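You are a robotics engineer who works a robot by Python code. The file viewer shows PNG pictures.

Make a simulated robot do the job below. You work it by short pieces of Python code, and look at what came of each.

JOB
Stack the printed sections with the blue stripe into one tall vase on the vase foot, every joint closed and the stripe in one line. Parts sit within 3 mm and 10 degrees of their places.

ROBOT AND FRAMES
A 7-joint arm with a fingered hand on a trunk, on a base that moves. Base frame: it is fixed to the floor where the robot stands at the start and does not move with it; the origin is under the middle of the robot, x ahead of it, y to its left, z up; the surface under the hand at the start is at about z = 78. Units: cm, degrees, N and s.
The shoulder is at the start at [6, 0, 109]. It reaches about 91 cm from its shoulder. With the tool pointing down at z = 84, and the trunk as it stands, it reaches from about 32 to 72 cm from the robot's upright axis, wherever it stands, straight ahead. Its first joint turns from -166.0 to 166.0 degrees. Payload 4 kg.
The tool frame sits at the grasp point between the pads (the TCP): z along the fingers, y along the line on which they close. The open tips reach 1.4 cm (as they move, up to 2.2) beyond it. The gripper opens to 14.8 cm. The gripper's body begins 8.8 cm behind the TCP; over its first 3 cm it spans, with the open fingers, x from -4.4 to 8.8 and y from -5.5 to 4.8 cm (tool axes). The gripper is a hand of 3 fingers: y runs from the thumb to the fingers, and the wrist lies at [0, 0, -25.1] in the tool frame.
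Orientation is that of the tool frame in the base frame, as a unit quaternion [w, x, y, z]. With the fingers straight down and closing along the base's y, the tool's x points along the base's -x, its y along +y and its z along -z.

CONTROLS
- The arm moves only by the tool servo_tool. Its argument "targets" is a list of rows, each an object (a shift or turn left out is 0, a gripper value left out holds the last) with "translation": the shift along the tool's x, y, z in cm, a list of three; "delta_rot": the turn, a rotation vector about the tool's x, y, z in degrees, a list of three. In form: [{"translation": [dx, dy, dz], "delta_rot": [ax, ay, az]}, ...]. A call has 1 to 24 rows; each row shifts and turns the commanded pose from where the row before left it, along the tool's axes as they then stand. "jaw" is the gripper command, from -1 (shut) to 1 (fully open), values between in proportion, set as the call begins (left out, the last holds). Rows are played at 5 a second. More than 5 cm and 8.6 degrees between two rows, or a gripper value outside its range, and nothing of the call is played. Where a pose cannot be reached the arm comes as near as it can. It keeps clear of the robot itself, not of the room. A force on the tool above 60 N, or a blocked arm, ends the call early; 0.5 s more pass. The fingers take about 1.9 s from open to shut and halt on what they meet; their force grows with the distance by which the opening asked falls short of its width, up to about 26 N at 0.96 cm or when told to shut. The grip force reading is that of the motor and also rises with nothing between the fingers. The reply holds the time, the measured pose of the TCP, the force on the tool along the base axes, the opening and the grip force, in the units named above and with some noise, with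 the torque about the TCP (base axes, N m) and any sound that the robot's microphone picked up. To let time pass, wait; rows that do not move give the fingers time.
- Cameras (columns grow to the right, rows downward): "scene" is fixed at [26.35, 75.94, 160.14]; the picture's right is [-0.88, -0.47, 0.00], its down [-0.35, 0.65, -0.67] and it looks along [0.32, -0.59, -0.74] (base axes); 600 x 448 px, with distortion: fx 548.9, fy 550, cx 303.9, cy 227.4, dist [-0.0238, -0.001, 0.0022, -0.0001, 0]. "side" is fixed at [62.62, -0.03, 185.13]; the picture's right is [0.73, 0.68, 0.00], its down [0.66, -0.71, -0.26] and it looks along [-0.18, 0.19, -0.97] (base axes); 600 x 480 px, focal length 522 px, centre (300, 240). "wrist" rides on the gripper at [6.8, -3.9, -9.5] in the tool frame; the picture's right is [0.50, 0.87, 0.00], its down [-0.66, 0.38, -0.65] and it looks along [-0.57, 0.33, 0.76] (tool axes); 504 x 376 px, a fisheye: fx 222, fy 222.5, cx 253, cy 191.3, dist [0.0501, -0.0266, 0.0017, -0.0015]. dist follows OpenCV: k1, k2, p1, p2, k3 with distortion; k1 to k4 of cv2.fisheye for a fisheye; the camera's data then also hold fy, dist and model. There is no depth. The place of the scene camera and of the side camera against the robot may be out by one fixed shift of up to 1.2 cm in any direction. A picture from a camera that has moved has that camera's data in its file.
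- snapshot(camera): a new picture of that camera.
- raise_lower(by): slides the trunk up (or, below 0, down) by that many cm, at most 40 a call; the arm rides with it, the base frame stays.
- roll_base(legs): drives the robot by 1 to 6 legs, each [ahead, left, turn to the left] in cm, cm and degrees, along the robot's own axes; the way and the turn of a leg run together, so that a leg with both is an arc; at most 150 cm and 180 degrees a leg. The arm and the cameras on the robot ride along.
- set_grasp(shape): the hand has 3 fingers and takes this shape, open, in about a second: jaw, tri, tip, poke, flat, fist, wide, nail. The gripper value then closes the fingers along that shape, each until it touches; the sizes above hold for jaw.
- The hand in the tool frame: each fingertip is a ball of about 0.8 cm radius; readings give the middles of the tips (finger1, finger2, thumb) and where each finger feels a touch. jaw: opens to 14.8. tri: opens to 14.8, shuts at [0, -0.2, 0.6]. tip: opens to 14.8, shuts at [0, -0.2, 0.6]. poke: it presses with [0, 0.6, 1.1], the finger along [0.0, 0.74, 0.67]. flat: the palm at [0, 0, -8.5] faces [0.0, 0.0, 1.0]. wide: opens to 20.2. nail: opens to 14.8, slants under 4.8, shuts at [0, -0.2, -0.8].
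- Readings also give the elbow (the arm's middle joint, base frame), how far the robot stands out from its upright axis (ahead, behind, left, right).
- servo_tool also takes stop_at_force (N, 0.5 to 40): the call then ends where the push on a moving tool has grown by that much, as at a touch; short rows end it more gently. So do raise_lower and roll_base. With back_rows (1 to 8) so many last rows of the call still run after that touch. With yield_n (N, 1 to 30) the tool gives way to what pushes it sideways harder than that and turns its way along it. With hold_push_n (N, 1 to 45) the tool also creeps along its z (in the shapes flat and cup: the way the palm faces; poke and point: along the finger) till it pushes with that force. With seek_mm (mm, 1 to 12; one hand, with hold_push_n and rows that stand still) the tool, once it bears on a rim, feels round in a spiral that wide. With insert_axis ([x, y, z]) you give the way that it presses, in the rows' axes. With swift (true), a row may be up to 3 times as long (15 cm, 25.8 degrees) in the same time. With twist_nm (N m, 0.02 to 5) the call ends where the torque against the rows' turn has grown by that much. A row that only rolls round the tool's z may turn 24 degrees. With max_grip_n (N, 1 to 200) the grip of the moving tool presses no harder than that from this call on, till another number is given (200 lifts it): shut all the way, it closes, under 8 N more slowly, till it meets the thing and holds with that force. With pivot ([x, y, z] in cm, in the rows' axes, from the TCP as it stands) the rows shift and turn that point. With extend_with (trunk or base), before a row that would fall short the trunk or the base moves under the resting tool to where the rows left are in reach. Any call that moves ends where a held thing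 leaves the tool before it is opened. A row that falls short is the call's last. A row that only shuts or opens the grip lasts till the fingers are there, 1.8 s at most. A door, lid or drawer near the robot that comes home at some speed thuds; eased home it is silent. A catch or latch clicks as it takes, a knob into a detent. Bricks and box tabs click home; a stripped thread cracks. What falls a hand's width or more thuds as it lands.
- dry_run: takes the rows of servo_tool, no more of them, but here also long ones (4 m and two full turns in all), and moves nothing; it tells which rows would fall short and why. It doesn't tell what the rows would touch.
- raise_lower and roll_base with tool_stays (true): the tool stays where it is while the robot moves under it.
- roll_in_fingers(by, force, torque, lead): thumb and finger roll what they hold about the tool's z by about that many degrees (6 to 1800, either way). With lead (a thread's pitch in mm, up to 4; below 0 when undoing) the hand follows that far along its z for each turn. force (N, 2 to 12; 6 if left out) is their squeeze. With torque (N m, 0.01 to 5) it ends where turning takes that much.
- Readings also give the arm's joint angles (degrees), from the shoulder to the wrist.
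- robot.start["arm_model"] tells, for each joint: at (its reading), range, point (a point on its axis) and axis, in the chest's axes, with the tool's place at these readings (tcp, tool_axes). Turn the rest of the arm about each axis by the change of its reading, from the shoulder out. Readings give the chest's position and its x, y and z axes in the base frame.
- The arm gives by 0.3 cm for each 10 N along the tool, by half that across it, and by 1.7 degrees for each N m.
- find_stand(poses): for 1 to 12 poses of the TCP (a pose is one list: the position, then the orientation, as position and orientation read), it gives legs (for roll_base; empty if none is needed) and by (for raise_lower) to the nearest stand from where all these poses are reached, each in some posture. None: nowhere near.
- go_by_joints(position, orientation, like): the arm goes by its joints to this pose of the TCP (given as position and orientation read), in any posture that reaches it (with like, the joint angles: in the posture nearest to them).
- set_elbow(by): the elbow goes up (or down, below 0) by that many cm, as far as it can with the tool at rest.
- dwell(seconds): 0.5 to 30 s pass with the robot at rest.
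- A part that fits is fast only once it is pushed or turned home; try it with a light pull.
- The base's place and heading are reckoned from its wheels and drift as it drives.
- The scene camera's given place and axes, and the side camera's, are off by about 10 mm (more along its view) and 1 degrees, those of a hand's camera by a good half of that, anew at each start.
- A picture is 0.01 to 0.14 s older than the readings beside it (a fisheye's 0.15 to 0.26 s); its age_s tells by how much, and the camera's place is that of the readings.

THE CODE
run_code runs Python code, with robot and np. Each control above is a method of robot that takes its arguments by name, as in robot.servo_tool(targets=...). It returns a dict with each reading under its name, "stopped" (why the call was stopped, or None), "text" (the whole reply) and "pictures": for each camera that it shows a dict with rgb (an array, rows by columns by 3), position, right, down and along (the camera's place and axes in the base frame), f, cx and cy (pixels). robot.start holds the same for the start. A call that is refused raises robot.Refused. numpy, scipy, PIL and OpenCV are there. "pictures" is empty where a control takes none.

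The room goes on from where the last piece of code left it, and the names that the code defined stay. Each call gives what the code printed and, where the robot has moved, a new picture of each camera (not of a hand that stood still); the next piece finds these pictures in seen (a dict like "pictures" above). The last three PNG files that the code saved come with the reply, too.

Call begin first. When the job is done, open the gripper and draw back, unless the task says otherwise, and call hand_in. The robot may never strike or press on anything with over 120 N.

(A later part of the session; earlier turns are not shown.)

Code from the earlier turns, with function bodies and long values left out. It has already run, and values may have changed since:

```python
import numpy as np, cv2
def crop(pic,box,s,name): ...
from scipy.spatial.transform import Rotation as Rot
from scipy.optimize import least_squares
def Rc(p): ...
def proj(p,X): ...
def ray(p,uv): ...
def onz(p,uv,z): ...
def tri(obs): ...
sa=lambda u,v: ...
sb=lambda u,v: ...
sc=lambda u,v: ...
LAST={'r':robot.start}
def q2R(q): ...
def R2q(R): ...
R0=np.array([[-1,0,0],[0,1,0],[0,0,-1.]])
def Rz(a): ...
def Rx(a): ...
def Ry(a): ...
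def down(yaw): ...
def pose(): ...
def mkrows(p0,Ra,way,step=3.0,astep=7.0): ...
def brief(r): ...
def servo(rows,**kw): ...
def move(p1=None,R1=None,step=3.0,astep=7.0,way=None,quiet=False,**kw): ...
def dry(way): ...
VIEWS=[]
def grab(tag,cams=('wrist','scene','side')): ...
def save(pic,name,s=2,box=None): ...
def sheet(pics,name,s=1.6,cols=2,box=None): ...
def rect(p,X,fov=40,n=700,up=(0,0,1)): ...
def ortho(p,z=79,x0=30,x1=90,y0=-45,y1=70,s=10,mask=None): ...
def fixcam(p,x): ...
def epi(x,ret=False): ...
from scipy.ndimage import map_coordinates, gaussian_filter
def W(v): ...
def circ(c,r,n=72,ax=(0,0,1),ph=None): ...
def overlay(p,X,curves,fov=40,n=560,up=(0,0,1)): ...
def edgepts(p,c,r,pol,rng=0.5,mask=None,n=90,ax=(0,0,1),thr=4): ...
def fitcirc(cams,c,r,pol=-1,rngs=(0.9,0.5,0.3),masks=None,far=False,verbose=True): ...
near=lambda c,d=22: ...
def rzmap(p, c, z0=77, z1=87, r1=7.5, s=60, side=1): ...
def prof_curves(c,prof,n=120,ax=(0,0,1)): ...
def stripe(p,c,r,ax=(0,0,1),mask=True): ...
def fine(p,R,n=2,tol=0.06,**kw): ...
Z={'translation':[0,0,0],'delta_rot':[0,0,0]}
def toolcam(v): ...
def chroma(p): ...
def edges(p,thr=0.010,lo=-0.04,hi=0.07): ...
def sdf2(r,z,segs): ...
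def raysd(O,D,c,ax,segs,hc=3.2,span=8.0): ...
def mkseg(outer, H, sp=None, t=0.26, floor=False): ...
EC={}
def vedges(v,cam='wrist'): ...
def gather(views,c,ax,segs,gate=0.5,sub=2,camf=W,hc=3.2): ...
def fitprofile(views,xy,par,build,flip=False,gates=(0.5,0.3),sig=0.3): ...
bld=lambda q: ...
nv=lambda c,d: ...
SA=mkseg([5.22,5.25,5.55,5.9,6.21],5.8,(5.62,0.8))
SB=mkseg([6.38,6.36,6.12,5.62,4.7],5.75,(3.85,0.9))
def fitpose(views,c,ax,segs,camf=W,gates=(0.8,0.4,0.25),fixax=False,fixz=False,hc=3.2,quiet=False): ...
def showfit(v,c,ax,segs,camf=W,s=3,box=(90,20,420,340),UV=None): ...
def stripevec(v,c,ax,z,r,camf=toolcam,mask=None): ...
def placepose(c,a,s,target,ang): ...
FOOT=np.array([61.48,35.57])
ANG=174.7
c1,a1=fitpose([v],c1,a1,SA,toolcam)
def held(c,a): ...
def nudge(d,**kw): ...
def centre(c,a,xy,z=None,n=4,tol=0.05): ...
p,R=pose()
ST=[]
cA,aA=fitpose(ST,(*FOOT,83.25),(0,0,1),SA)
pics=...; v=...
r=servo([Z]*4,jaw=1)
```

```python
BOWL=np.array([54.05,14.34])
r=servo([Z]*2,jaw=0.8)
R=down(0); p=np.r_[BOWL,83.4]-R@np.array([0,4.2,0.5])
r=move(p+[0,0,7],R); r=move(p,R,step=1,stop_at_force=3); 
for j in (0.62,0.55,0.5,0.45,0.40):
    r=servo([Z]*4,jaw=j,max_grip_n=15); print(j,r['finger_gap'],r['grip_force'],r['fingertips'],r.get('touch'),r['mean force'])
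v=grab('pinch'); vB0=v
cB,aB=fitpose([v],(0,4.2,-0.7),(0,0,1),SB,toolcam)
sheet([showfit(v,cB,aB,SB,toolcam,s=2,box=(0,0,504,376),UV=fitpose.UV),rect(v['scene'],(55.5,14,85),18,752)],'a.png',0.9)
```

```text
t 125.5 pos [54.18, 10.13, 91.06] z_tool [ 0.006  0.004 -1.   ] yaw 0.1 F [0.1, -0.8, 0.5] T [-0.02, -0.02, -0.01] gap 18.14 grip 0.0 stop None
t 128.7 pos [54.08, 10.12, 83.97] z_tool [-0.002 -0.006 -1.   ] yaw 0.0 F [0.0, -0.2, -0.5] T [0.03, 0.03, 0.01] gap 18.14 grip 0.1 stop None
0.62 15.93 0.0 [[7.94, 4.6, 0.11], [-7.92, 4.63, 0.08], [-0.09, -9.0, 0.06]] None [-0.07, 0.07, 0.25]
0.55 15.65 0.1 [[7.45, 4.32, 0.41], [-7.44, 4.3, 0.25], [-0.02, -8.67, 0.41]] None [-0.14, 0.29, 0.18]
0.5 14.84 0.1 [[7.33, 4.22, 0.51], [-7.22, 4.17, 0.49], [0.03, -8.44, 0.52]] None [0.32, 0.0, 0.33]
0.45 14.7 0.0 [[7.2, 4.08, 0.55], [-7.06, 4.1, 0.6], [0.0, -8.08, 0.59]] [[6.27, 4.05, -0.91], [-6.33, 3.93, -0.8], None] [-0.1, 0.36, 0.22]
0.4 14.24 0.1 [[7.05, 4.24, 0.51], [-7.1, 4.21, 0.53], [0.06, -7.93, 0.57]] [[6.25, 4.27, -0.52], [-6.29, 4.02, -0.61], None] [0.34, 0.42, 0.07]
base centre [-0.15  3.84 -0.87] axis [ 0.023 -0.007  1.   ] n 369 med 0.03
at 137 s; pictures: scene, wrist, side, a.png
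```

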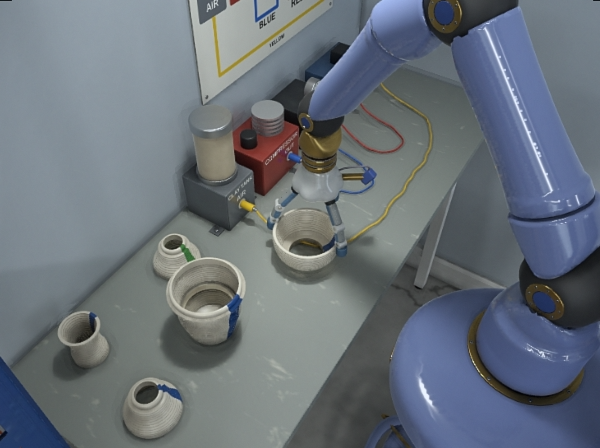

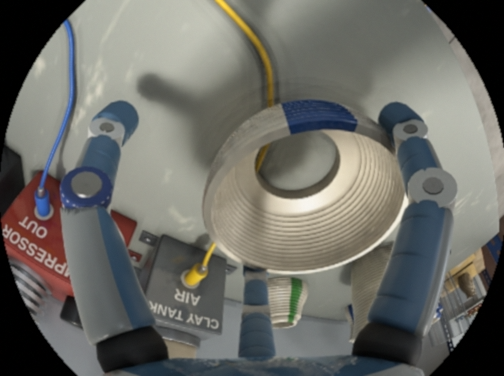

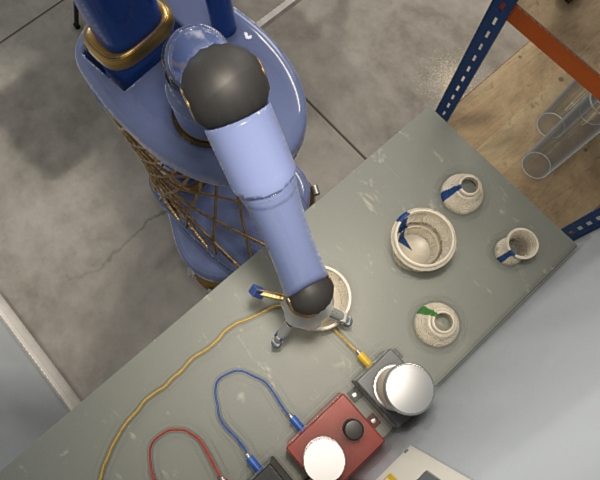

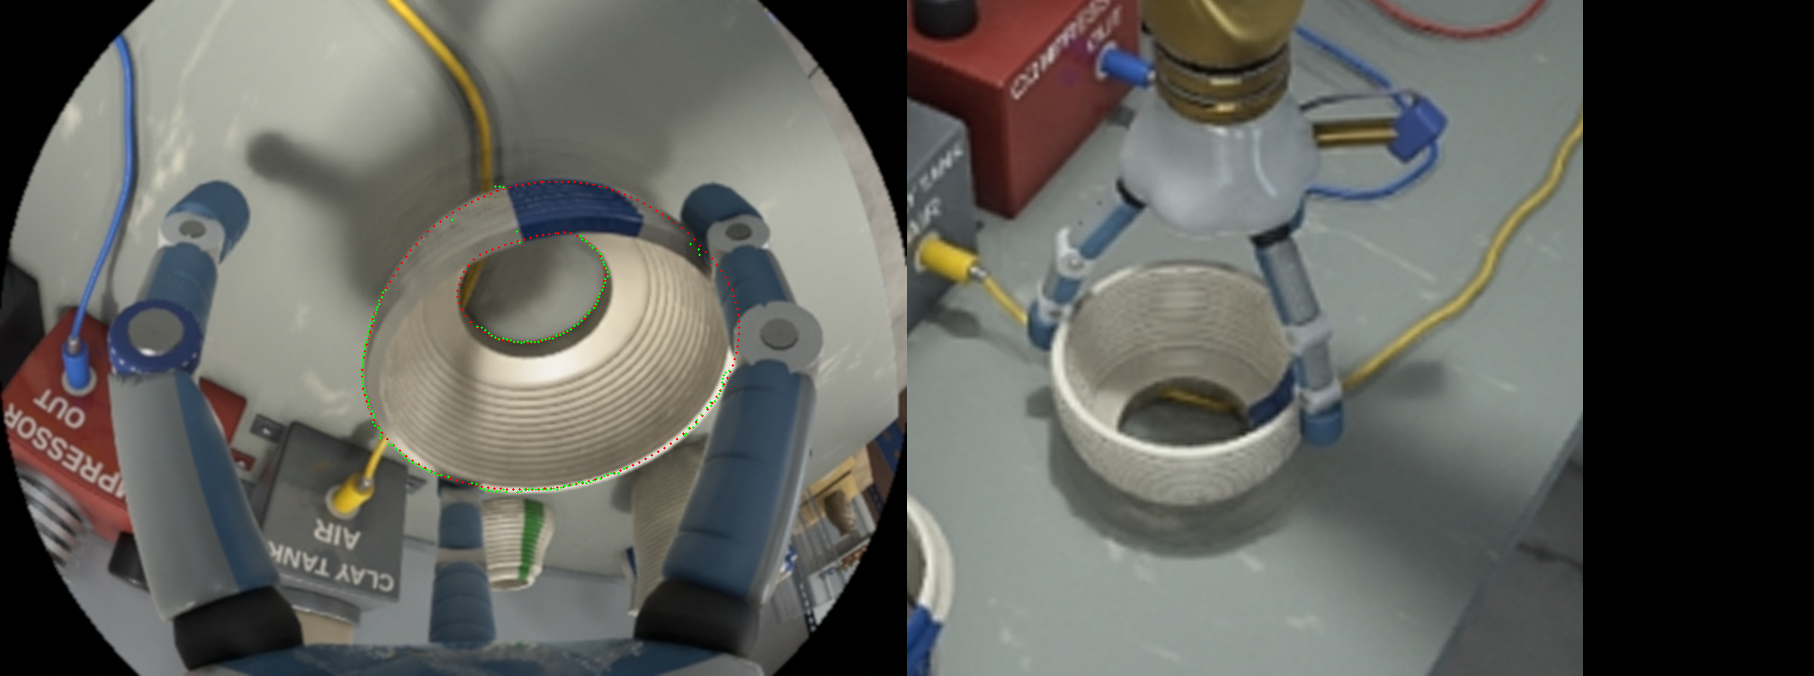

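```python
def hs(r): print('gap',r['finger_gap'],'grip',r['grip_force'],'tips',r['fingertips'],'touch',r.get('touch'),'F',r.get('mean force'),'T',r['torque'],'z',r['position'][2],r['stopped'])
for j in (0.35,0.3):
    r=servo([Z]*4,jaw=j); hs(r)
for i in range(3):
    r=nudge((0,0,0.2)); r=robot.dwell(seconds=0.8); LAST['r']=r; hs(r)
v=grab('pinch2')
cB,aB=fitpose([v],cB,aB,SB,toolcam)
```

```text
gap 13.82 grip 0.0 tips [[6.96, 4.06, 0.43], [-6.96, 4.16, 0.4], [-0.02, -7.61, 0.56]] touch [[6.29, 4.11, -0.16], [-6.32, 4.15, -0.3], None] F [0.2, 0.53, 0.33] T [-0.1, -0.02, 0.01] z 83.83 None
gap 13.36 grip 0.1 tips [[6.9, 3.97, 0.3], [-6.91, 4.03, 0.28], [0.04, -7.37, 0.58]] touch [[6.3, 3.97, -0.09], [-6.25, 4.06, -0.1], None] F [-0.15, 0.19, -0.82] T [-0.11, 0.02, 0.02] z 83.83 None
gap 13.47 grip 0.0 tips [[6.85, 3.76, 0.5], [-6.75, 3.76, 0.51], [-0.05, -7.35, 0.59]] touch [[6.3, 3.77, 0.08], [-6.3, 3.71, 0.11], None] F [0.06, 0.17, -2.1] T [-0.11, 0.02, 0.01] z 83.89 None
gap 13.38 grip 0.1 tips [[6.85, 3.76, 0.5], [-6.75, 3.76, 0.51], [-0.05, -7.35, 0.59]] touch [[6.28, 3.66, 0.14], [-6.22, 3.74, 0.01], None] F [0.0, -0.27, -1.87] T [-0.09, 0.02, 0.01] z 84.27 None
gap 13.37 grip 0.0 tips [[6.72, 3.69, 0.5], [-6.75, 3.76, 0.51], [-0.05, -7.35, 0.59]] touch [[6.32, 3.82, 0.22], [-6.19, 3.72, 0.25], None] F [0.28, -0.07, -2.14] T [-0.06, 0.0, 0.02] z 84.51 None
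base centre [-0.13  3.61 -0.84] axis [ 0.024 -0.014  1.   ] n 335 med 0.034
at 145 s; pictures: scene, wrist, side
```

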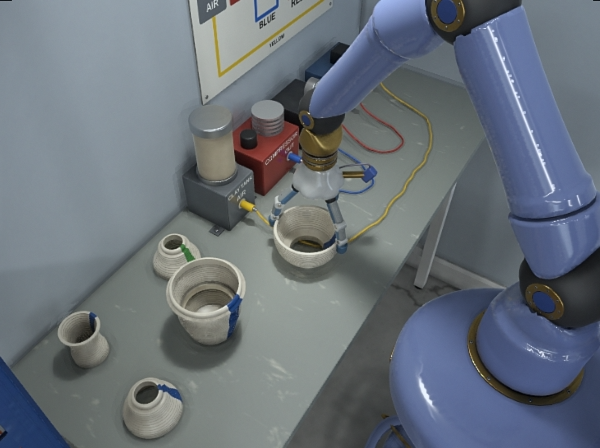

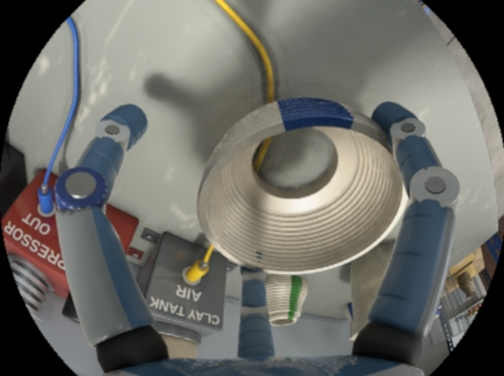

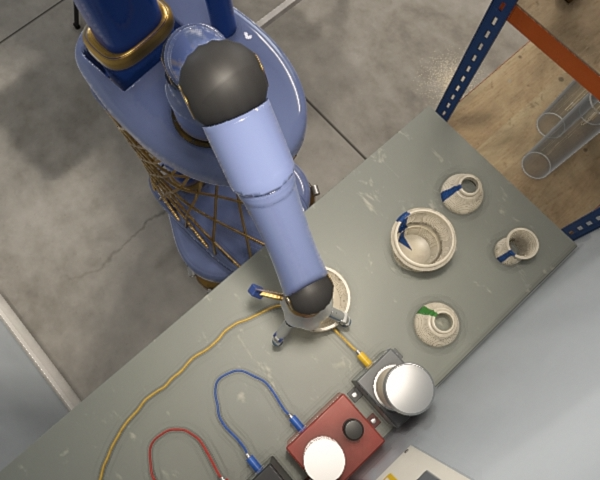

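```python
PIN=np.array([0,3.75,0.2])
def about(pin_w,R,pin=None): 
    pin=PIN if pin is None else pin
    return np.array(pin_w,float)-R@pin,R
def pinw(pin=None):
    p,R=pose(); return p+R@(PIN if pin is None else pin)
r=nudge((0,0,1.6)); pw=pinw(); print(pw)
for a in (20,40,55):
    a0_=a-20 if a<55 else 40
    r=move(way=[about(pw,Rx(-b)@down(0)) for b in np.arange(a0_+5,a+1,5)],quiet=True)
    v=grab('tilt'); hs(v['r']); cB,aB=fitpose([v],cB,aB,SB,toolcam)
    if abs(aB[1])>0.3: break
```

```text
[54.08957001 13.90828003 85.87000731]
gap 13.46 grip 0.0 tips [[6.74, 3.88, 0.52], [-6.81, 4.0, 0.62], [0.04, -7.38, 0.65]] touch [[6.29, 3.82, 0.18], [-6.3, 4.01, 0.23], None] F [0.36, -0.12, -1.88] T [-0.07, 0.0, -0.01] z 87.26 None
base centre [-0.11  3.73 -1.06] axis [0.036 0.028 0.999] n 426 med 0.047
gap 13.46 grip 0.0 tips [[6.74, 3.88, 0.52], [-6.7, 3.82, 0.49], [0.04, -7.38, 0.65]] touch [[6.29, 3.91, 0.21], [-6.38, 3.87, 0.21], None] F [0.02, 0.03, -1.84] T [-0.01, -0.02, -0.01] z 88.52 None
base centre [-0.22  3.57 -1.05] axis [0.023 0.076 0.997] n 453 med 0.031
gap 13.46 grip 0.1 tips [[6.74, 3.88, 0.52], [-6.76, 3.9, 0.5], [0.04, -7.38, 0.65]] touch [[6.34, 3.87, 0.22], [-6.36, 3.9, 0.22], None] F [0.25, 0.45, -2.31] T [0.0, -0.01, 0.02] z 89.06 None
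base centre [-0.02  3.65 -1.03] axis [0.039 0.098 0.994] n 332 med 0.03
at 152 s; pictures: scene, wrist, side
```

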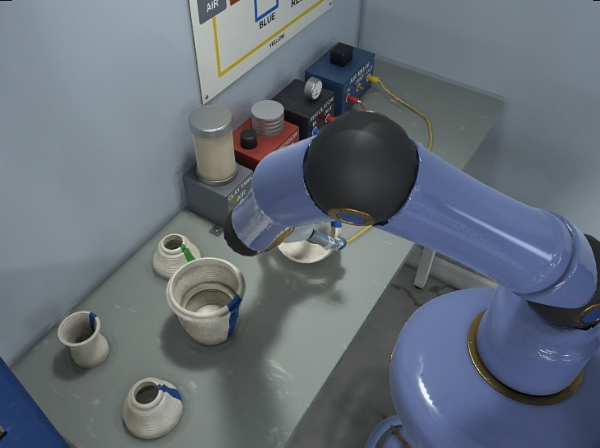

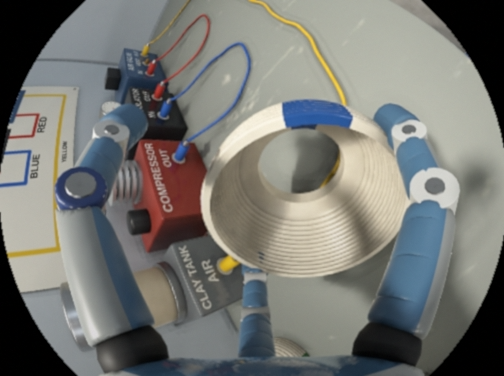

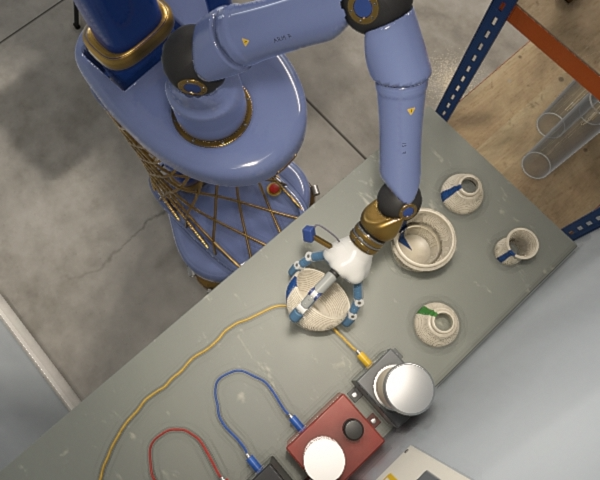

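```python
robot.dwell(seconds=6); v=grab('creep'); cB,aB=fitpose([v],cB,aB,SB,toolcam); print(v['r']['joint angles'],v['r']['elbow'])
r=move(way=[about(pw,Rx(-b)@down(0)) for b in np.arange(50,-1,-5)])
r=robot.set_elbow(by=25); LAST['r']=r
v=grab('lev'); hs(v['r']); cB,aB=fitpose([v],cB,aB,SB,toolcam); print(held(cB,aB))
def setdown(n=12,st=0.2,lim=-0.6):
    for i in range(n):
        r=nudge((0,0,-st),stop_at_force=4); r=robot.dwell(seconds=0.6); LAST['r']=r
        if r['mean force'][2]>lim: break
    hs(r); return r
h=held(cB,aB)[0]; nudge((0,0,85.1-h[2]),stop_at_force=3); setdown(); print(held(cB,aB))
```

```text
base centre [-0.04  3.58 -0.98] axis [0.036 0.104 0.994] n 344 med 0.028
[-40.0, 48.6, -36.6, 115.9, -42.3, 42.7, -42.5] [36.14, 41.74, 129.05]
t 161.1 pos [53.86, 10.07, 85.94] z_tool [ 0.006 -0.006 -1.   ] yaw 0.3 F [0.3, 0.9, -1.9] T [-0.08, -0.02, 0.02] gap 13.48 grip 0.0 stop None
gap 13.48 grip 0.1 tips [[6.62, 3.82, 0.58], [-6.76, 3.9, 0.5], [0.04, -7.38, 0.65]] touch [[6.3, 3.87, 0.18], [-6.38, 3.93, 0.2], None] F [-0.42, -0.17, -2.06] T [-0.07, -0.03, -0.05] z 85.95 None
base centre [-0.1   3.76 -0.98] axis [0.024 0.023 0.999] n 352 med 0.036
(array([53.95, 13.84, 86.92]), array([-0.022,  0.021, -1.   ]))
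gap 13.49 grip 0.1 tips [[6.67, 3.86, 0.53], [-6.76, 3.9, 0.5], [0.04, -7.38, 0.65]] touch [[6.3, 3.94, 0.26], [-6.37, 3.89, 0.19], None] F [0.13, 0.48, 2.07] T [0.06, 0.07, -0.05] z 83.79 None
(array([53.96, 14.02, 84.78]), array([-0.024,  0.027, -0.999]))
at 166 s; pictures: scene, wrist, side
```

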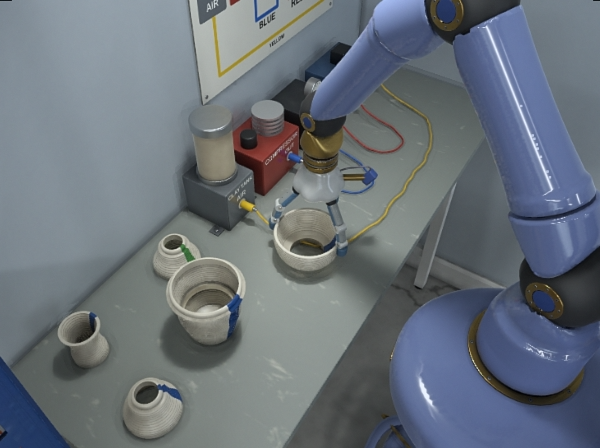

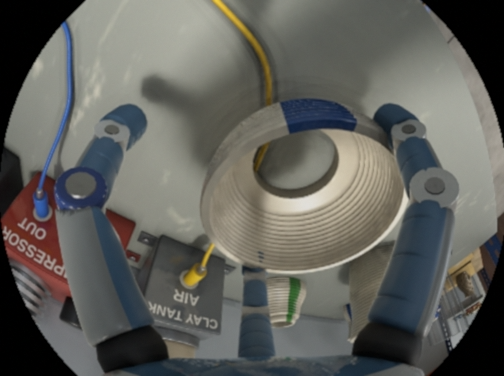

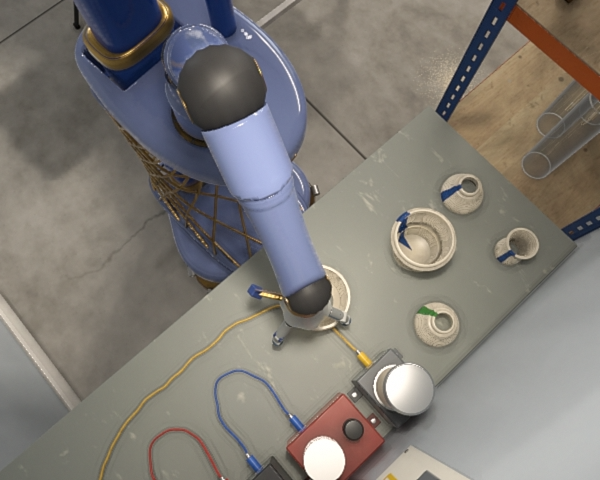

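```python
r=servo([Z]*3,jaw=0.8); p,R=pose(); r=move(p+[0,0,9],R,step=1.5,stop_at_force=4)
def RT(th,ph): return Rz(th+90)@Rx(ph)@R0
AM=robot.start['arm_model']
def fk(q):
    T=np.eye(4); pts=[]
    for i in range(7):
        a=np.array(AM['axis'][i]);a=a/np.linalg.norm(a);pt=np.array(AM['point'][i]); pts.append(T[:3,:3]@pt+T[:3,3])
        Ri=Rot.from_rotvec(a*np.radians(q[i]-AM['at'][i])).as_matrix(); Ti=np.eye(4);Ti[:3,:3]=Ri;Ti[:3,3]=pt-Ri@pt; T=T@Ti
    C=np.array(LAST['r']['chest axes']).T; c=np.array(LAST['r']['chest position'])
    return c+C@(T[:3,:3]@AM['tcp']+T[:3,3]),C@T[:3,:3]@np.array(AM['tool_axes']).T,[c+C@x for x in pts]
print(fk(LAST['r']['joint angles'])[0],pose()[0])
lo,hi=np.array(AM['range']).T
def ik(p,R,q0,w3=0.01):
    def f(q):
        a,b,_=fk(q); return np.r_[a-p,np.degrees(Rot.from_matrix(b.T@R).as_rotvec())*0.5,w3*q[2],0.001*(q-q0)]
    s=least_squares(f,np.clip(q0,lo+1,hi-1),bounds=(lo,hi)); return s.x,np.linalg.norm(s.fun[:6])
ST0=np.array([61.4,35.58])
for th in (225,240,255):
    q=np.array(LAST['r']['joint angles']); print('th',th)
    for name,pw_,R in [('cradle',(*ST0,94),RT(th,-40)),('mid',(*ST0,94),RT(th,0)),('regrip',(*ST0,94),RT(th,42)),('horiz',(54,16,96),RT(th,90)),('roll90',(54,16,96),RT(th,90)@Rz(90)),('roll180',(54,16,96),RT(th,90)@Rz(180)),('final',(*ST0,90.5),RT(th+180,-100))]:
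        p,_=about(pw_,R); q,e=ik(p,R,q); pts=fk(q)[2]; print(name,np.round(q),round(e,2),'elbow',np.round(pts[3]),'wrist',np.round(pts[5]))
# resting heights of the tilted bowl in the ring's lip
ph=np.radians(np.arange(0,360,3)); ringp=np.stack([5.36*np.cos(ph),5.36*np.sin(ph),np.zeros_like(ph)],1)
def clear(c,ax):
    X=ringp-c; z=X@ax; rr=np.sqrt((X*X).sum(1)-z*z); return sdf2(rr,z,SB)-0.26
for tau in (0,10,20,25,30,35,40,45,50,55,60,70):
    ax=np.array([np.sin(np.radians(tau)),0,-np.cos(np.radians(tau))]); best=None
    for u in np.arange(-3,3,0.05):
        z=8
        while z>-3:
            d=clear(np.array([u,0,z]),ax).min()
            if d<0.003: break
            z-=max(d*0.9,0.003)
        if best is None or z<best[1]: best=(u,z)
    c=np.array([best[0],0,best[1]]); print(tau,np.round(best,2),'com',np.round(c+ax*3.3,2),'contacts',np.degrees(ph[(clear(c,ax)<0.04)&(ph<=np.pi)]).round().tolist())
```

```text
t 171.7 pos [53.84, 10.09, 92.96] z_tool [ 0.004  0.002 -1.   ] yaw 0.3 F [0.0, -0.6, -0.4] T [-0.02, -0.02, 0.0] gap 18.01 grip 0.1 stop None
[53.87924745 10.09440509 92.8117639 ] [53.84 10.09 92.96]
th 225
cradle [-19.  53.  -0.  62. -17. 101. -24.] 0.0 elbow [ 42.  35. 126.] wrist [ 71.  45. 116.]
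mid [ -9.  27.   0. 104.  -0.  50. -36.] 0.0 elbow [ 32.  29. 137.] wrist [ 59.  33. 119.]
regrip [   6.   24.   -0.  132.   97.   32. -142.] 0.0 elbow [ 31.  24. 138.] wrist [ 47.  22. 110.]
horiz [  22.   62.  -30.  119.   98.  115. -172.] 1.64 elbow [ 42.  12. 122.] wrist [37. -3. 93.]
roll90 [ 51.  49.  -1. 131.  83.  91. -90.] 0.0 elbow [ 31.   4. 128.] wrist [33.  1. 96.]
roll180 [ 51.  43.  -0. 126.  84.  91.  11.] 0.0 elbow [ 30.   6. 131.] wrist [ 36.  -2. 100.]
final [ 16.  60.   1. 127. 118. 103.  -7.] 0.0 elbow [ 44.  17. 122.] wrist [43. 18. 90.]
th 240
cradle [-22.  50.  -0.  69. -23.  94. -33.] 0.0 elbow [ 40.  36. 128.] wrist [ 68.  47. 116.]
mid [ -9.  27.   0. 102.  -0.  50. -52.] 0.0 elbow [ 33.  28. 137.] wrist [ 60.  32. 119.]
regrip [  11.   29.    0.  122.   75.   41. -135.] 0.0 elbow [ 33.  22. 137.] wrist [ 52.  19. 110.]
horiz [  49.   59.    0.  107.   71.   94. -167.] 0.0 elbow [ 34.   2. 123.] wrist [41. -6. 92.]
roll90 [ 50.  51.  -0. 118.  69.  94. -80.] 0.0 elbow [ 32.   4. 127.] wrist [38. -4. 96.]
roll180 [ 49.  48.  -0. 112.  72.  96.  19.] 0.0 elbow [ 32.   5. 129.] wrist [ 41.  -6. 100.]
final [ 19.  61.   0. 115. 101.  99.   3.] 0.0 elbow [ 43.  15. 122.] wrist [49. 13. 90.]
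th 255
cradle [-25.  45.  -0.  77. -30.  86. -41.] 0.0 elbow [ 38.  37. 130.] wrist [ 65.  48. 116.]
mid [ -8.  29.   0. 100.  -0.  51. -67.] 0.0 elbow [ 33.  28. 137.] wrist [ 60.  32. 119.]
regrip [  12.   34.    0.  111.   59.   51. -133.] 0.0 elbow [ 35.  21. 135.] wrist [ 56.  17. 110.]
horiz [  45.   64.    0.   93.   61.  101. -160.] 0.0 elbow [ 36.   3. 121.] wrist [47. -8. 92.]
roll90 [ 47.  55.  -0. 104.  59. 101. -73.] 0.0 elbow [ 34.   4. 125.] wrist [44. -7. 96.]
roll180 [ 45.  53.  -0.  98.  63. 104.  25.] 0.0 elbow [ 34.   5. 126.] wrist [ 47.  -8. 100.]
final [ 20.  64.   0. 102.  88. 101.  14.] 0.0 elbow [ 44.  15. 120.] wrist [55. 11. 90.]
0 [-0.    5.17] com [-0.    0.    1.87] contacts [0.0, 3.0, 6.0, 9.0, 12.0, 15.0, 18.0, 21.0, 24.0, 27.0, 30.0, 33.0, 36.0, 39.0, 42.0, 45.0, 48.0, 51.0, 54.0, 57.0, 60.0, 63.0, 66.0, 69.0, 72.0, 75.0, 78.0, 81.0, 84.0, 87.0, 90.0, 93.0, 96.0, 99.0, 102.0, 105.0, 108.0, 111.0, 114.0, 117.0, 120.0, 123.0, 126.0, 129.0, 132.0, 135.0, 138.0, 141.0, 144.0, 147.0, 150.0, 153.0, 156.0, 159.0, 162.0, 165.0, 168.0, 171.0, 174.0, 177.0, 180.0]
10 [-0.3   5.27] com [0.27 0.   2.02] contacts [33.0, 36.0, 39.0, 42.0, 45.0, 123.0, 126.0, 129.0, 132.0, 135.0, 138.0, 141.0, 144.0, 147.0, 150.0, 153.0, 156.0, 159.0, 162.0, 165.0, 168.0, 171.0, 174.0, 177.0, 180.0]
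20 [-0.55  5.19] com [0.58 0.   2.09] contacts [0.0, 3.0, 6.0, 9.0, 12.0, 15.0, 18.0, 21.0, 24.0, 27.0, 57.0, 60.0, 63.0, 66.0, 102.0, 105.0, 108.0, 111.0, 114.0, 117.0, 120.0, 123.0, 144.0, 147.0, 150.0, 153.0, 156.0, 159.0, 162.0, 165.0, 168.0, 171.0, 174.0, 177.0, 180.0]
25 [-0.65  5.17] com [0.74 0.   2.18] contacts [30.0, 33.0, 36.0, 39.0, 63.0, 66.0, 102.0, 144.0, 147.0, 150.0, 153.0, 156.0, 159.0, 162.0, 165.0, 168.0, 171.0, 174.0, 177.0, 180.0]
30 [-0.75  5.13] com [0.9  0.   2.27] contacts [39.0, 42.0, 45.0, 63.0, 66.0, 177.0, 180.0]
35 [-0.85  5.1 ] com [1.04 0.   2.39] contacts [45.0, 156.0, 159.0, 162.0, 165.0, 168.0, 171.0, 174.0, 177.0, 180.0]
40 [-0.9   5.03] com [1.22 0.   2.5 ] contacts [45.0, 48.0, 63.0, 147.0, 150.0, 153.0, 156.0, 159.0, 162.0, 165.0, 168.0, 171.0, 174.0, 177.0, 180.0]
45 [-0.95  4.98] com [1.38 0.   2.64] contacts [45.0, 48.0, 159.0, 162.0, 165.0, 168.0, 171.0, 174.0, 177.0, 180.0]
50 [-1.    4.94] com [1.53 0.   2.82] contacts [45.0, 153.0, 156.0, 159.0, 162.0, 165.0, 168.0, 171.0, 174.0]
55 [-1.05  4.84] com [1.65 0.   2.95] contacts [42.0, 45.0, 141.0, 144.0, 147.0]
60 [-1.15  4.77] com [1.71 0.   3.12] contacts [42.0, 132.0, 135.0, 138.0]
70 [-1.25  4.56] com [1.85 0.   3.43] contacts [36.0, 120.0, 123.0]
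at 172 s; pictures: scene, wrist, side
```

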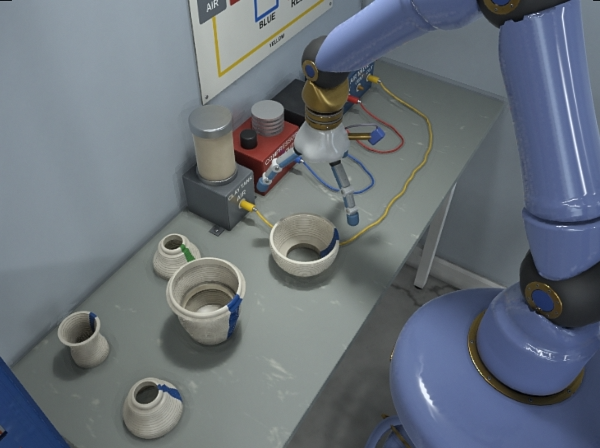

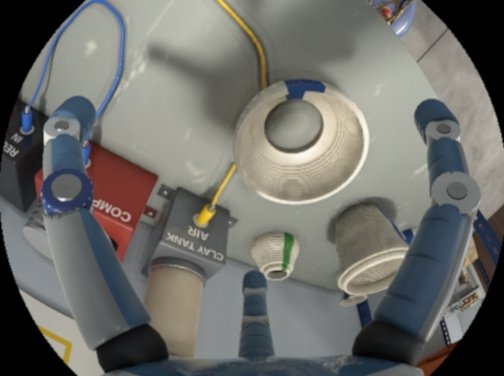

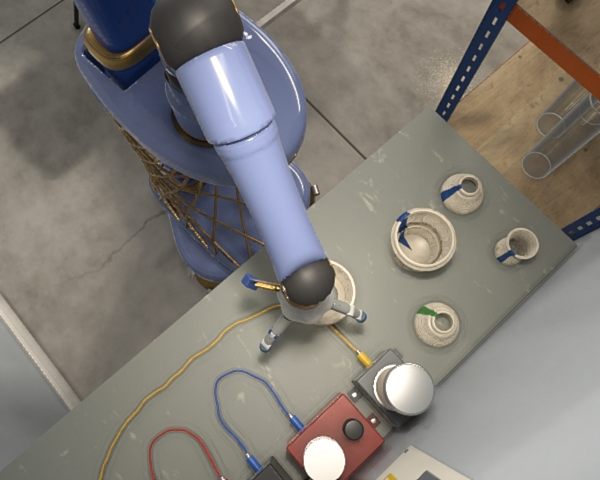

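```python
v1=grab('b1')
r=move((52,15,95),RT(150,0),astep=8); v2=grab('b2')
cW,aW=fitpose([v1,v2],(54,14.1,84.75),(0,0,-1),SB)
sts=[stripe(W(v),cW,6.1) for v in (v1,v2)]; print(sts)
sB=np.mean([s[0] for s in sts if s]); TH=240
th1=sB-(TH-ANG); print('thumb dir',th1)
R=RT(th1,0); p=np.r_[cW[:2],83.3]-R@np.array([0,4.15,0.5])
r=move(p+[0,0,7],R); r=move(p,R,step=1,stop_at_force=3); LAST['r']=robot.dwell(seconds=0.5)
d=p-pose()[0]; nudge(d*0.7); 
v=grab('b3'); cB,aB=fitpose([v],(0,4.15,-0.9),(0,0,1),SB,toolcam); print(v['r']['joint angles'])
```

```text
t 175.8 pos [52.02, 15.09, 95.0] z_tool [ 0.004 -0.002 -1.   ] yaw -120.2 F [-0.2, -1.0, 0.7] T [-0.05, 0.02, -0.01] gap 18.01 grip 0.0 stop None
base centre [53.99 14.66 84.46] axis [ 0.012  0.104 -0.994] n 561 med 0.071
[(np.float64(-149.2), np.float64(29.0)), None]
thumb dir -214.5
t 177.2 pos [50.46, 16.89, 90.77] z_tool [-0.009  0.004 -1.   ] yaw -124.7 F [0.0, 0.4, 0.2] T [-0.02, -0.02, 0.0] gap 18.01 grip 0.0 stop None
t 180.5 pos [50.62, 17.2, 83.83] z_tool [ 0.007 -0.001 -1.   ] yaw -124.7 F [1.3, -0.3, -0.2] T [0.01, 0.01, 0.0] gap 18.01 grip 0.1 stop None
base centre [ 0.51  3.76 -0.78] axis [ 0.008 -0.015  1.   ] n 613 med 0.028
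[0.1, 30.7, -15.0, 123.9, 16.8, 26.8, 6.2]
at 182 s; pictures: scene, wrist, side
```

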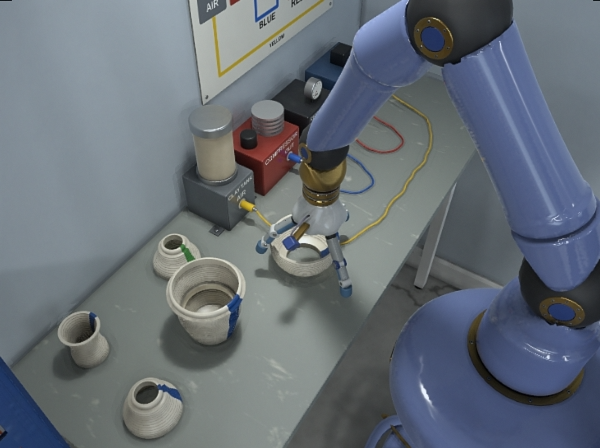

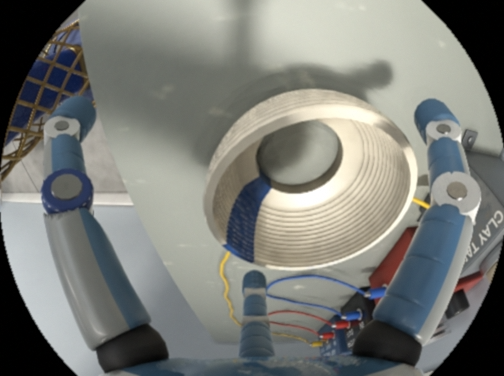

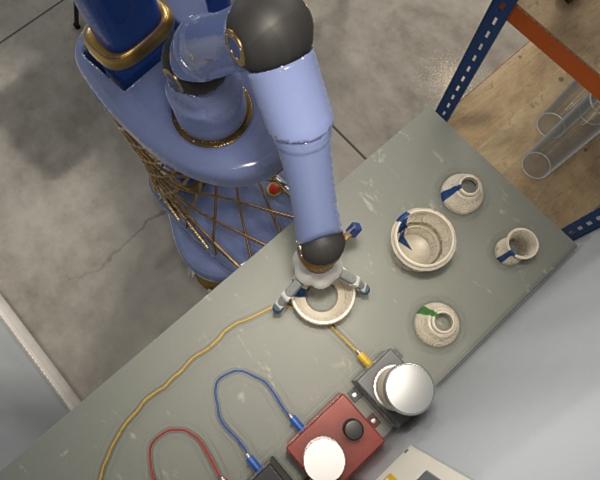

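```python
h,_=held(cB,aB); print(h)
for vv in (v1,v2,v):
    cW,aW=fitpose([vv],h,(0,0,-1),SB,fixax=True); print(stripe(W(vv),cW,6.1,mask=None),stripe(W(vv),cW-[0,0,2.5],5.7,mask=None))
sheet([showfit(vv,cW,aW,SB,s=2,box=(60,0,460,340)) for vv in (v1,v2)],'a.png',1)
```

```text
[53.91 15.34 84.69]
base centre [54.07 15.34 84.53] axis [ 0.  0. -1.] n 344 med 0.055
(np.float64(-145.8), np.float64(28.0)) (np.float64(-151.0), np.float64(35.5))
base centre [54.   15.38 84.67] axis [ 0.  0. -1.] n 331 med 0.043
(np.float64(-144.0), np.float64(26.5)) (np.float64(-144.5), np.float64(24.5))
base centre [53.92 15.35 84.63] axis [ 0.  0. -1.] n 610 med 0.027
(np.float64(-143.5), np.float64(25.5)) (np.float64(-145.5), np.float64(25.5))
at 182 s; pictures: a.png
```

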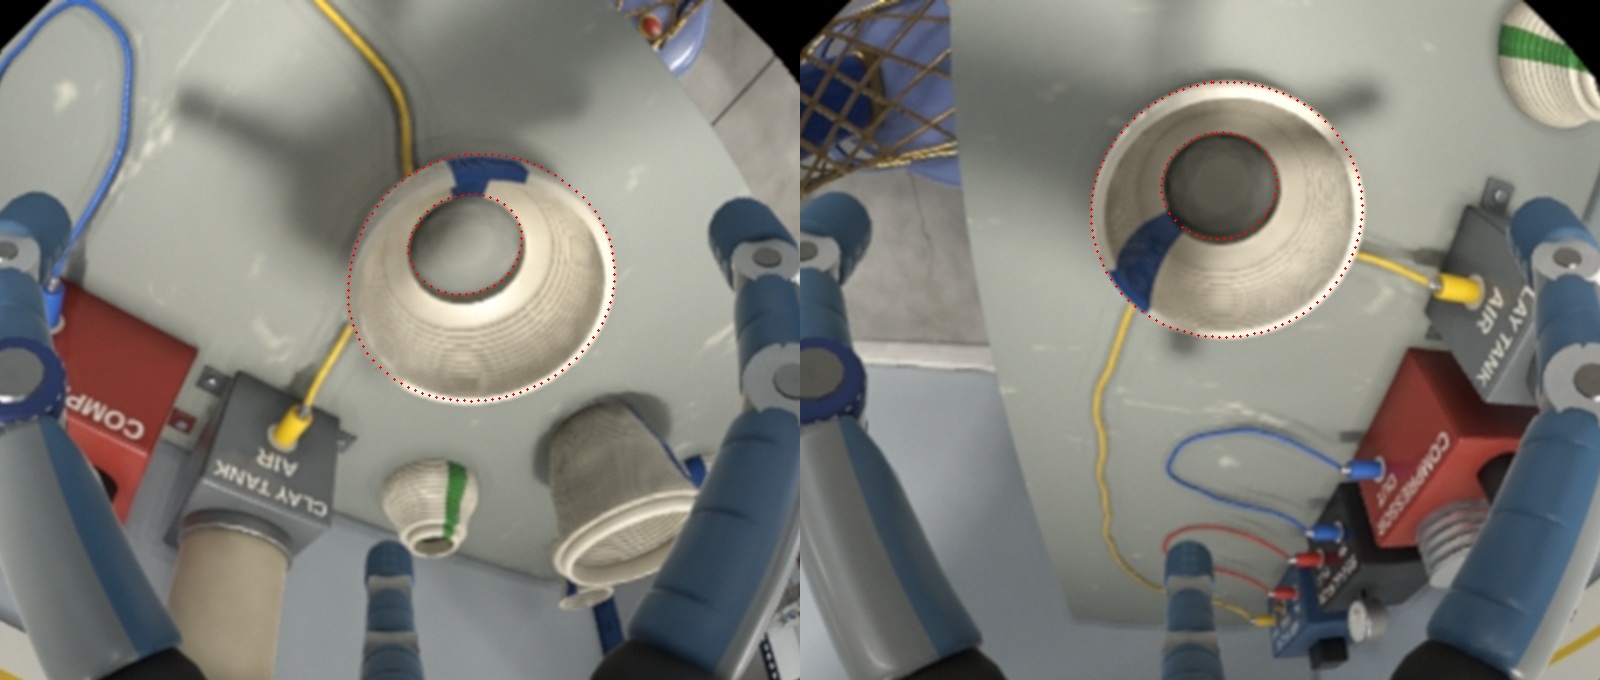

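```python
th1=-144-(TH-ANG)
R=RT(th1,0); p=np.r_[53.93,15.35,83.35]-R@np.array([0,4.05,0.5])
r=move(p,R,step=0.5); 
v=grab('b3'); cB,aB=fitpose([v],(0,4.05,-0.9),(0,0,1),SB,toolcam)
p0,R0_=pose(); nudge(R0_@np.array([cB[0],cB[1]-4.05,0])*0.8)
for j in (0.6,0.5,0.45,0.40,0.35,0.3):
    r=servo([Z]*3,jaw=j)
hs(r)
r=nudge((0,0,2.5),step=0.4)
v=grab('b4'); hs(v['r']); cB,aB=fitpose([v],(0,3.7,-0.9),(0,0,1),SB,toolcam); print(stripevec(v,cB,aB,0.05,6.1))
```

```text
t 182.6 pos [50.46, 17.2, 83.92] z_tool [-0.     0.004 -1.   ] yaw -119.2 F [0.5, 0.3, -0.5] T [0.01, 0.02, 0.01] gap 18.01 grip 0.0 stop None
base centre [-0.1  3.9 -0.9] axis [ 0.012 -0.015  1.   ] n 605 med 0.033
gap 13.3 grip 0.0 tips [[6.9, 3.96, 0.4], [-6.83, 4.04, 0.37], [0.06, -7.36, 0.59]] touch [[6.37, 4.07, -0.05], [-6.4, 3.89, -0.11], None] F [-0.11, -0.04, -1.08] T [0.05, 0.07, -0.01] z 83.84 None
gap 13.38 grip 0.0 tips [[6.8, 3.69, 0.51], [-6.77, 3.69, 0.55], [0.06, -7.36, 0.59]] touch [[6.28, 3.75, 0.08], [-6.38, 3.71, 0.1], None] F [-0.2, -0.1, -2.36] T [0.01, 0.05, 0.04] z 86.33 None
base centre [-0.13  3.48 -0.85] axis [-0.002  0.003  1.   ] n 505 med 0.032
(array([-8.91007869e-01, -4.53987861e-01, -6.88927508e-06]), np.float64(26.5))
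at 195 s; pictures: scene, wrist, side
```

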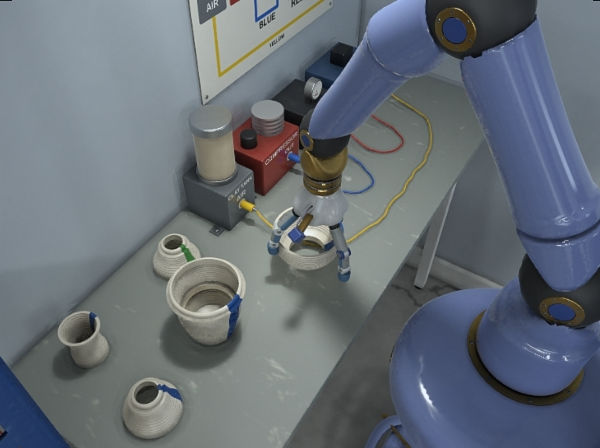

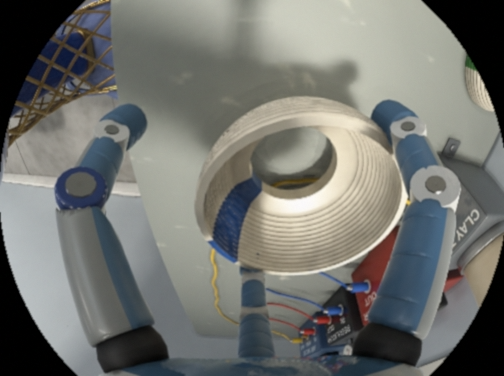

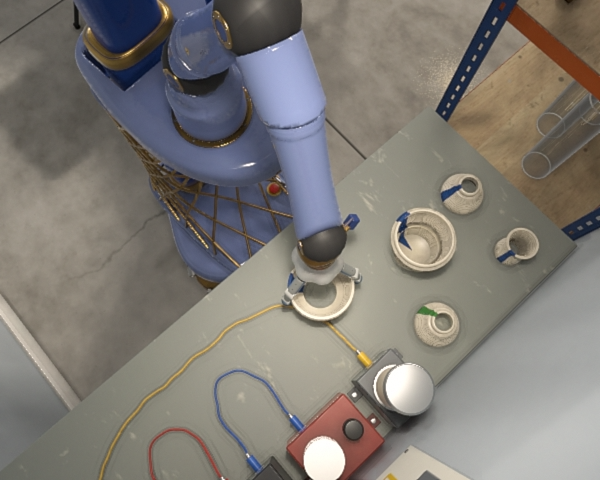

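```python
pw=pinw()
r=move(way=[about(pw,RT(t,0)) for t in np.linspace(150.7,240,19)[1:]],step=2,astep=5)
r=move(way=[about((54,18,99),RT(240,0))],step=1.5)
r=robot.set_elbow(by=25); LAST['r']=r
r=move(way=[about((54,18,99),RT(240,-b)) for b in np.linspace(0,47,11)[1:]],step=2,astep=5)
r=robot.set_elbow(by=25); LAST['r']=r
v=grab('b5'); hs(v['r']); cB,aB=fitpose([v],cB,aB,SB,toolcam); print(held(cB,aB),v['r']['joint angles'],v['r']['elbow'])
```

```text
t 199.1 pos [51.6, 12.21, 86.29] z_tool [-0.001 -0.004 -1.   ] yaw -29.8 F [-0.4, 0.3, -2.0] T [-0.11, 0.04, -0.03] gap 13.49 grip 0.0 stop None
t 201.4 pos [52.18, 14.7, 99.34] z_tool [ 0.    -0.006 -1.   ] yaw -29.8 F [0.8, 0.0, -2.1] T [-0.04, 0.02, 0.01] gap 13.5 grip 0.1 stop None
t 204.3 pos [53.02, 15.87, 101.91] z_tool [-0.372 -0.628 -0.684] yaw -29.8 F [0.9, 0.1, -1.0] T [-0.01, -0.02, 0.0] gap 13.5 grip 0.0 stop None
gap 13.5 grip 0.1 tips [[6.85, 3.92, 0.5], [-6.8, 3.95, 0.42], [0.06, -7.36, 0.59]] touch [[6.2, 4.01, 0.08], [-6.4, 3.95, 0.12], None] F [0.15, -0.17, -2.45] T [-0.02, 0.02, 0.01] z 101.79 None
base centre [ 0.53  3.58 -2.49] axis [ 0.047 -0.116  0.992] n 275 med 0.063
(array([ 54.63,  19.83, 100.9 ]), array([-0.449, -0.667, -0.595])) [-2.7, 31.5, 6.1, 96.0, -37.5, 87.8, -37.7] [34.57, 26.9, 135.51]
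at 205 s; pictures: scene, wrist, side
```

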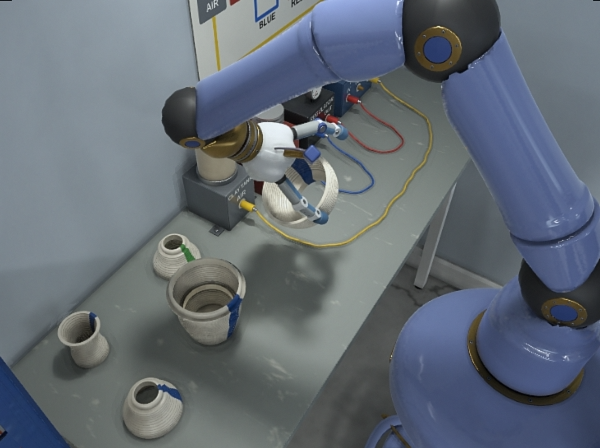

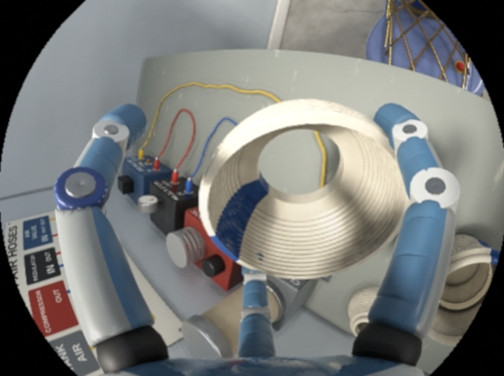

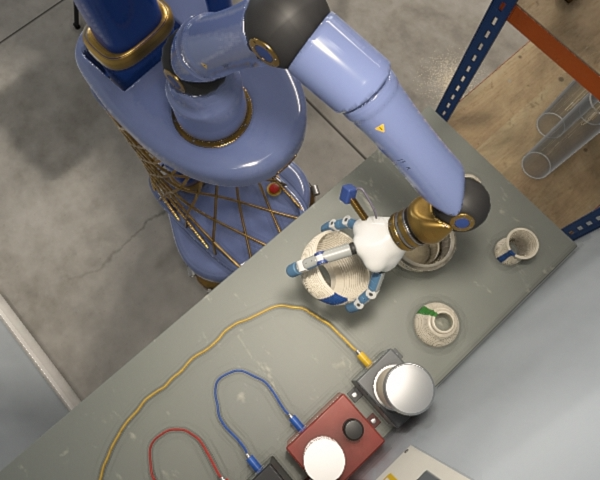

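```python
def edges2(p):
    im=gaussian_filter(p['rgb'].astype(float),(0.6,0.6,0)); c=chroma(p)
    part=((c>0.010)&(c<0.07))|((im[...,0]>225)&(im[...,0]-im[...,2]>6)&(im[...,0]-im[...,2]<60))
    m=cv2.morphologyEx(part.astype(np.uint8),cv2.MORPH_CLOSE,np.ones((3,3),np.uint8)); m=cv2.morphologyEx(m,cv2.MORPH_OPEN,np.ones((3,3),np.uint8))
    cs,_=cv2.findContours(m,cv2.RETR_LIST,cv2.CHAIN_APPROX_NONE)
    pts=np.vstack([k[:,0,:] for k in cs if len(k)>25]).astype(float)
    g=gaussian_filter(m.astype(float),1.5); gy,gx=np.gradient(g); ii=(pts[:,1].astype(int),pts[:,0].astype(int))
    n=-np.stack([gx[ii],gy[ii]],1); n/=np.linalg.norm(n,axis=1)[:,None]+1e-9
    ds=np.linspace(-2.5,3.5,25); S=pts[:,None]+ds[None,:,None]*n[:,None]
    smp=lambda a:map_coordinates(a,[S[...,1],S[...,0]],order=1,mode='nearest')
    C=smp(c); L=np.stack([smp(im[...,0]-im[...,1])*6,smp(im[...,0])],-1)
    ok=(C.min(1)>-0.04)&(C.max(1)<0.07)&(C[:,-1]<0.004)
    a=L[:,:3].mean(1);b=L[:,-3:].mean(1); d=a-b
    fr=np.clip(np.einsum('nkj,nj->nk',L-b[:,None],d)/(np.sum(d*d,1)[:,None]+1e-9),0,1); ok&=np.linalg.norm(d,axis=1)>25
    off=ds[0]+(fr.sum(1)-0.5*(fr[:,0]+fr[:,-1]))*(ds[1]-ds[0]); P_=pts+off[:,None]*n
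    if p.get('model')=='fisheye': ok&=np.hypot(P_[:,0]-253,P_[:,1]-191)<235
    return P_[ok]
edges=edges2; EC.clear()
cB,aB=fitpose([v],(-0.13,3.5,-0.85),(0,0.08,1),SB,toolcam,gates=(0.4,0.25)); print(held(cB,aB))
i0=showfit(v,cB,aB,SB,toolcam,UV=fitpose.UV,box=(150,50,450,320))
c_,a_=fitpose([VIEWS[-2]],(-0.13,3.5,-0.85),(0,0.0,1),SB,toolcam,gates=(0.4,0.25))
sheet([i0,showfit(VIEWS[-2],c_,a_,SB,toolcam,UV=fitpose.UV,box=(150,50,450,320))],'a.png',0.9)
```

```text
base centre [ 0.    3.53 -1.19] axis [0.008 0.082 0.997] n 504 med 0.029
(array([ 54.58,  18.71, 100.04]), array([-0.349, -0.572, -0.742]))
base centre [-0.13  3.48 -0.93] axis [ 0.018 -0.003  1.   ] n 541 med 0.041
at 205 s; pictures: a.png
```

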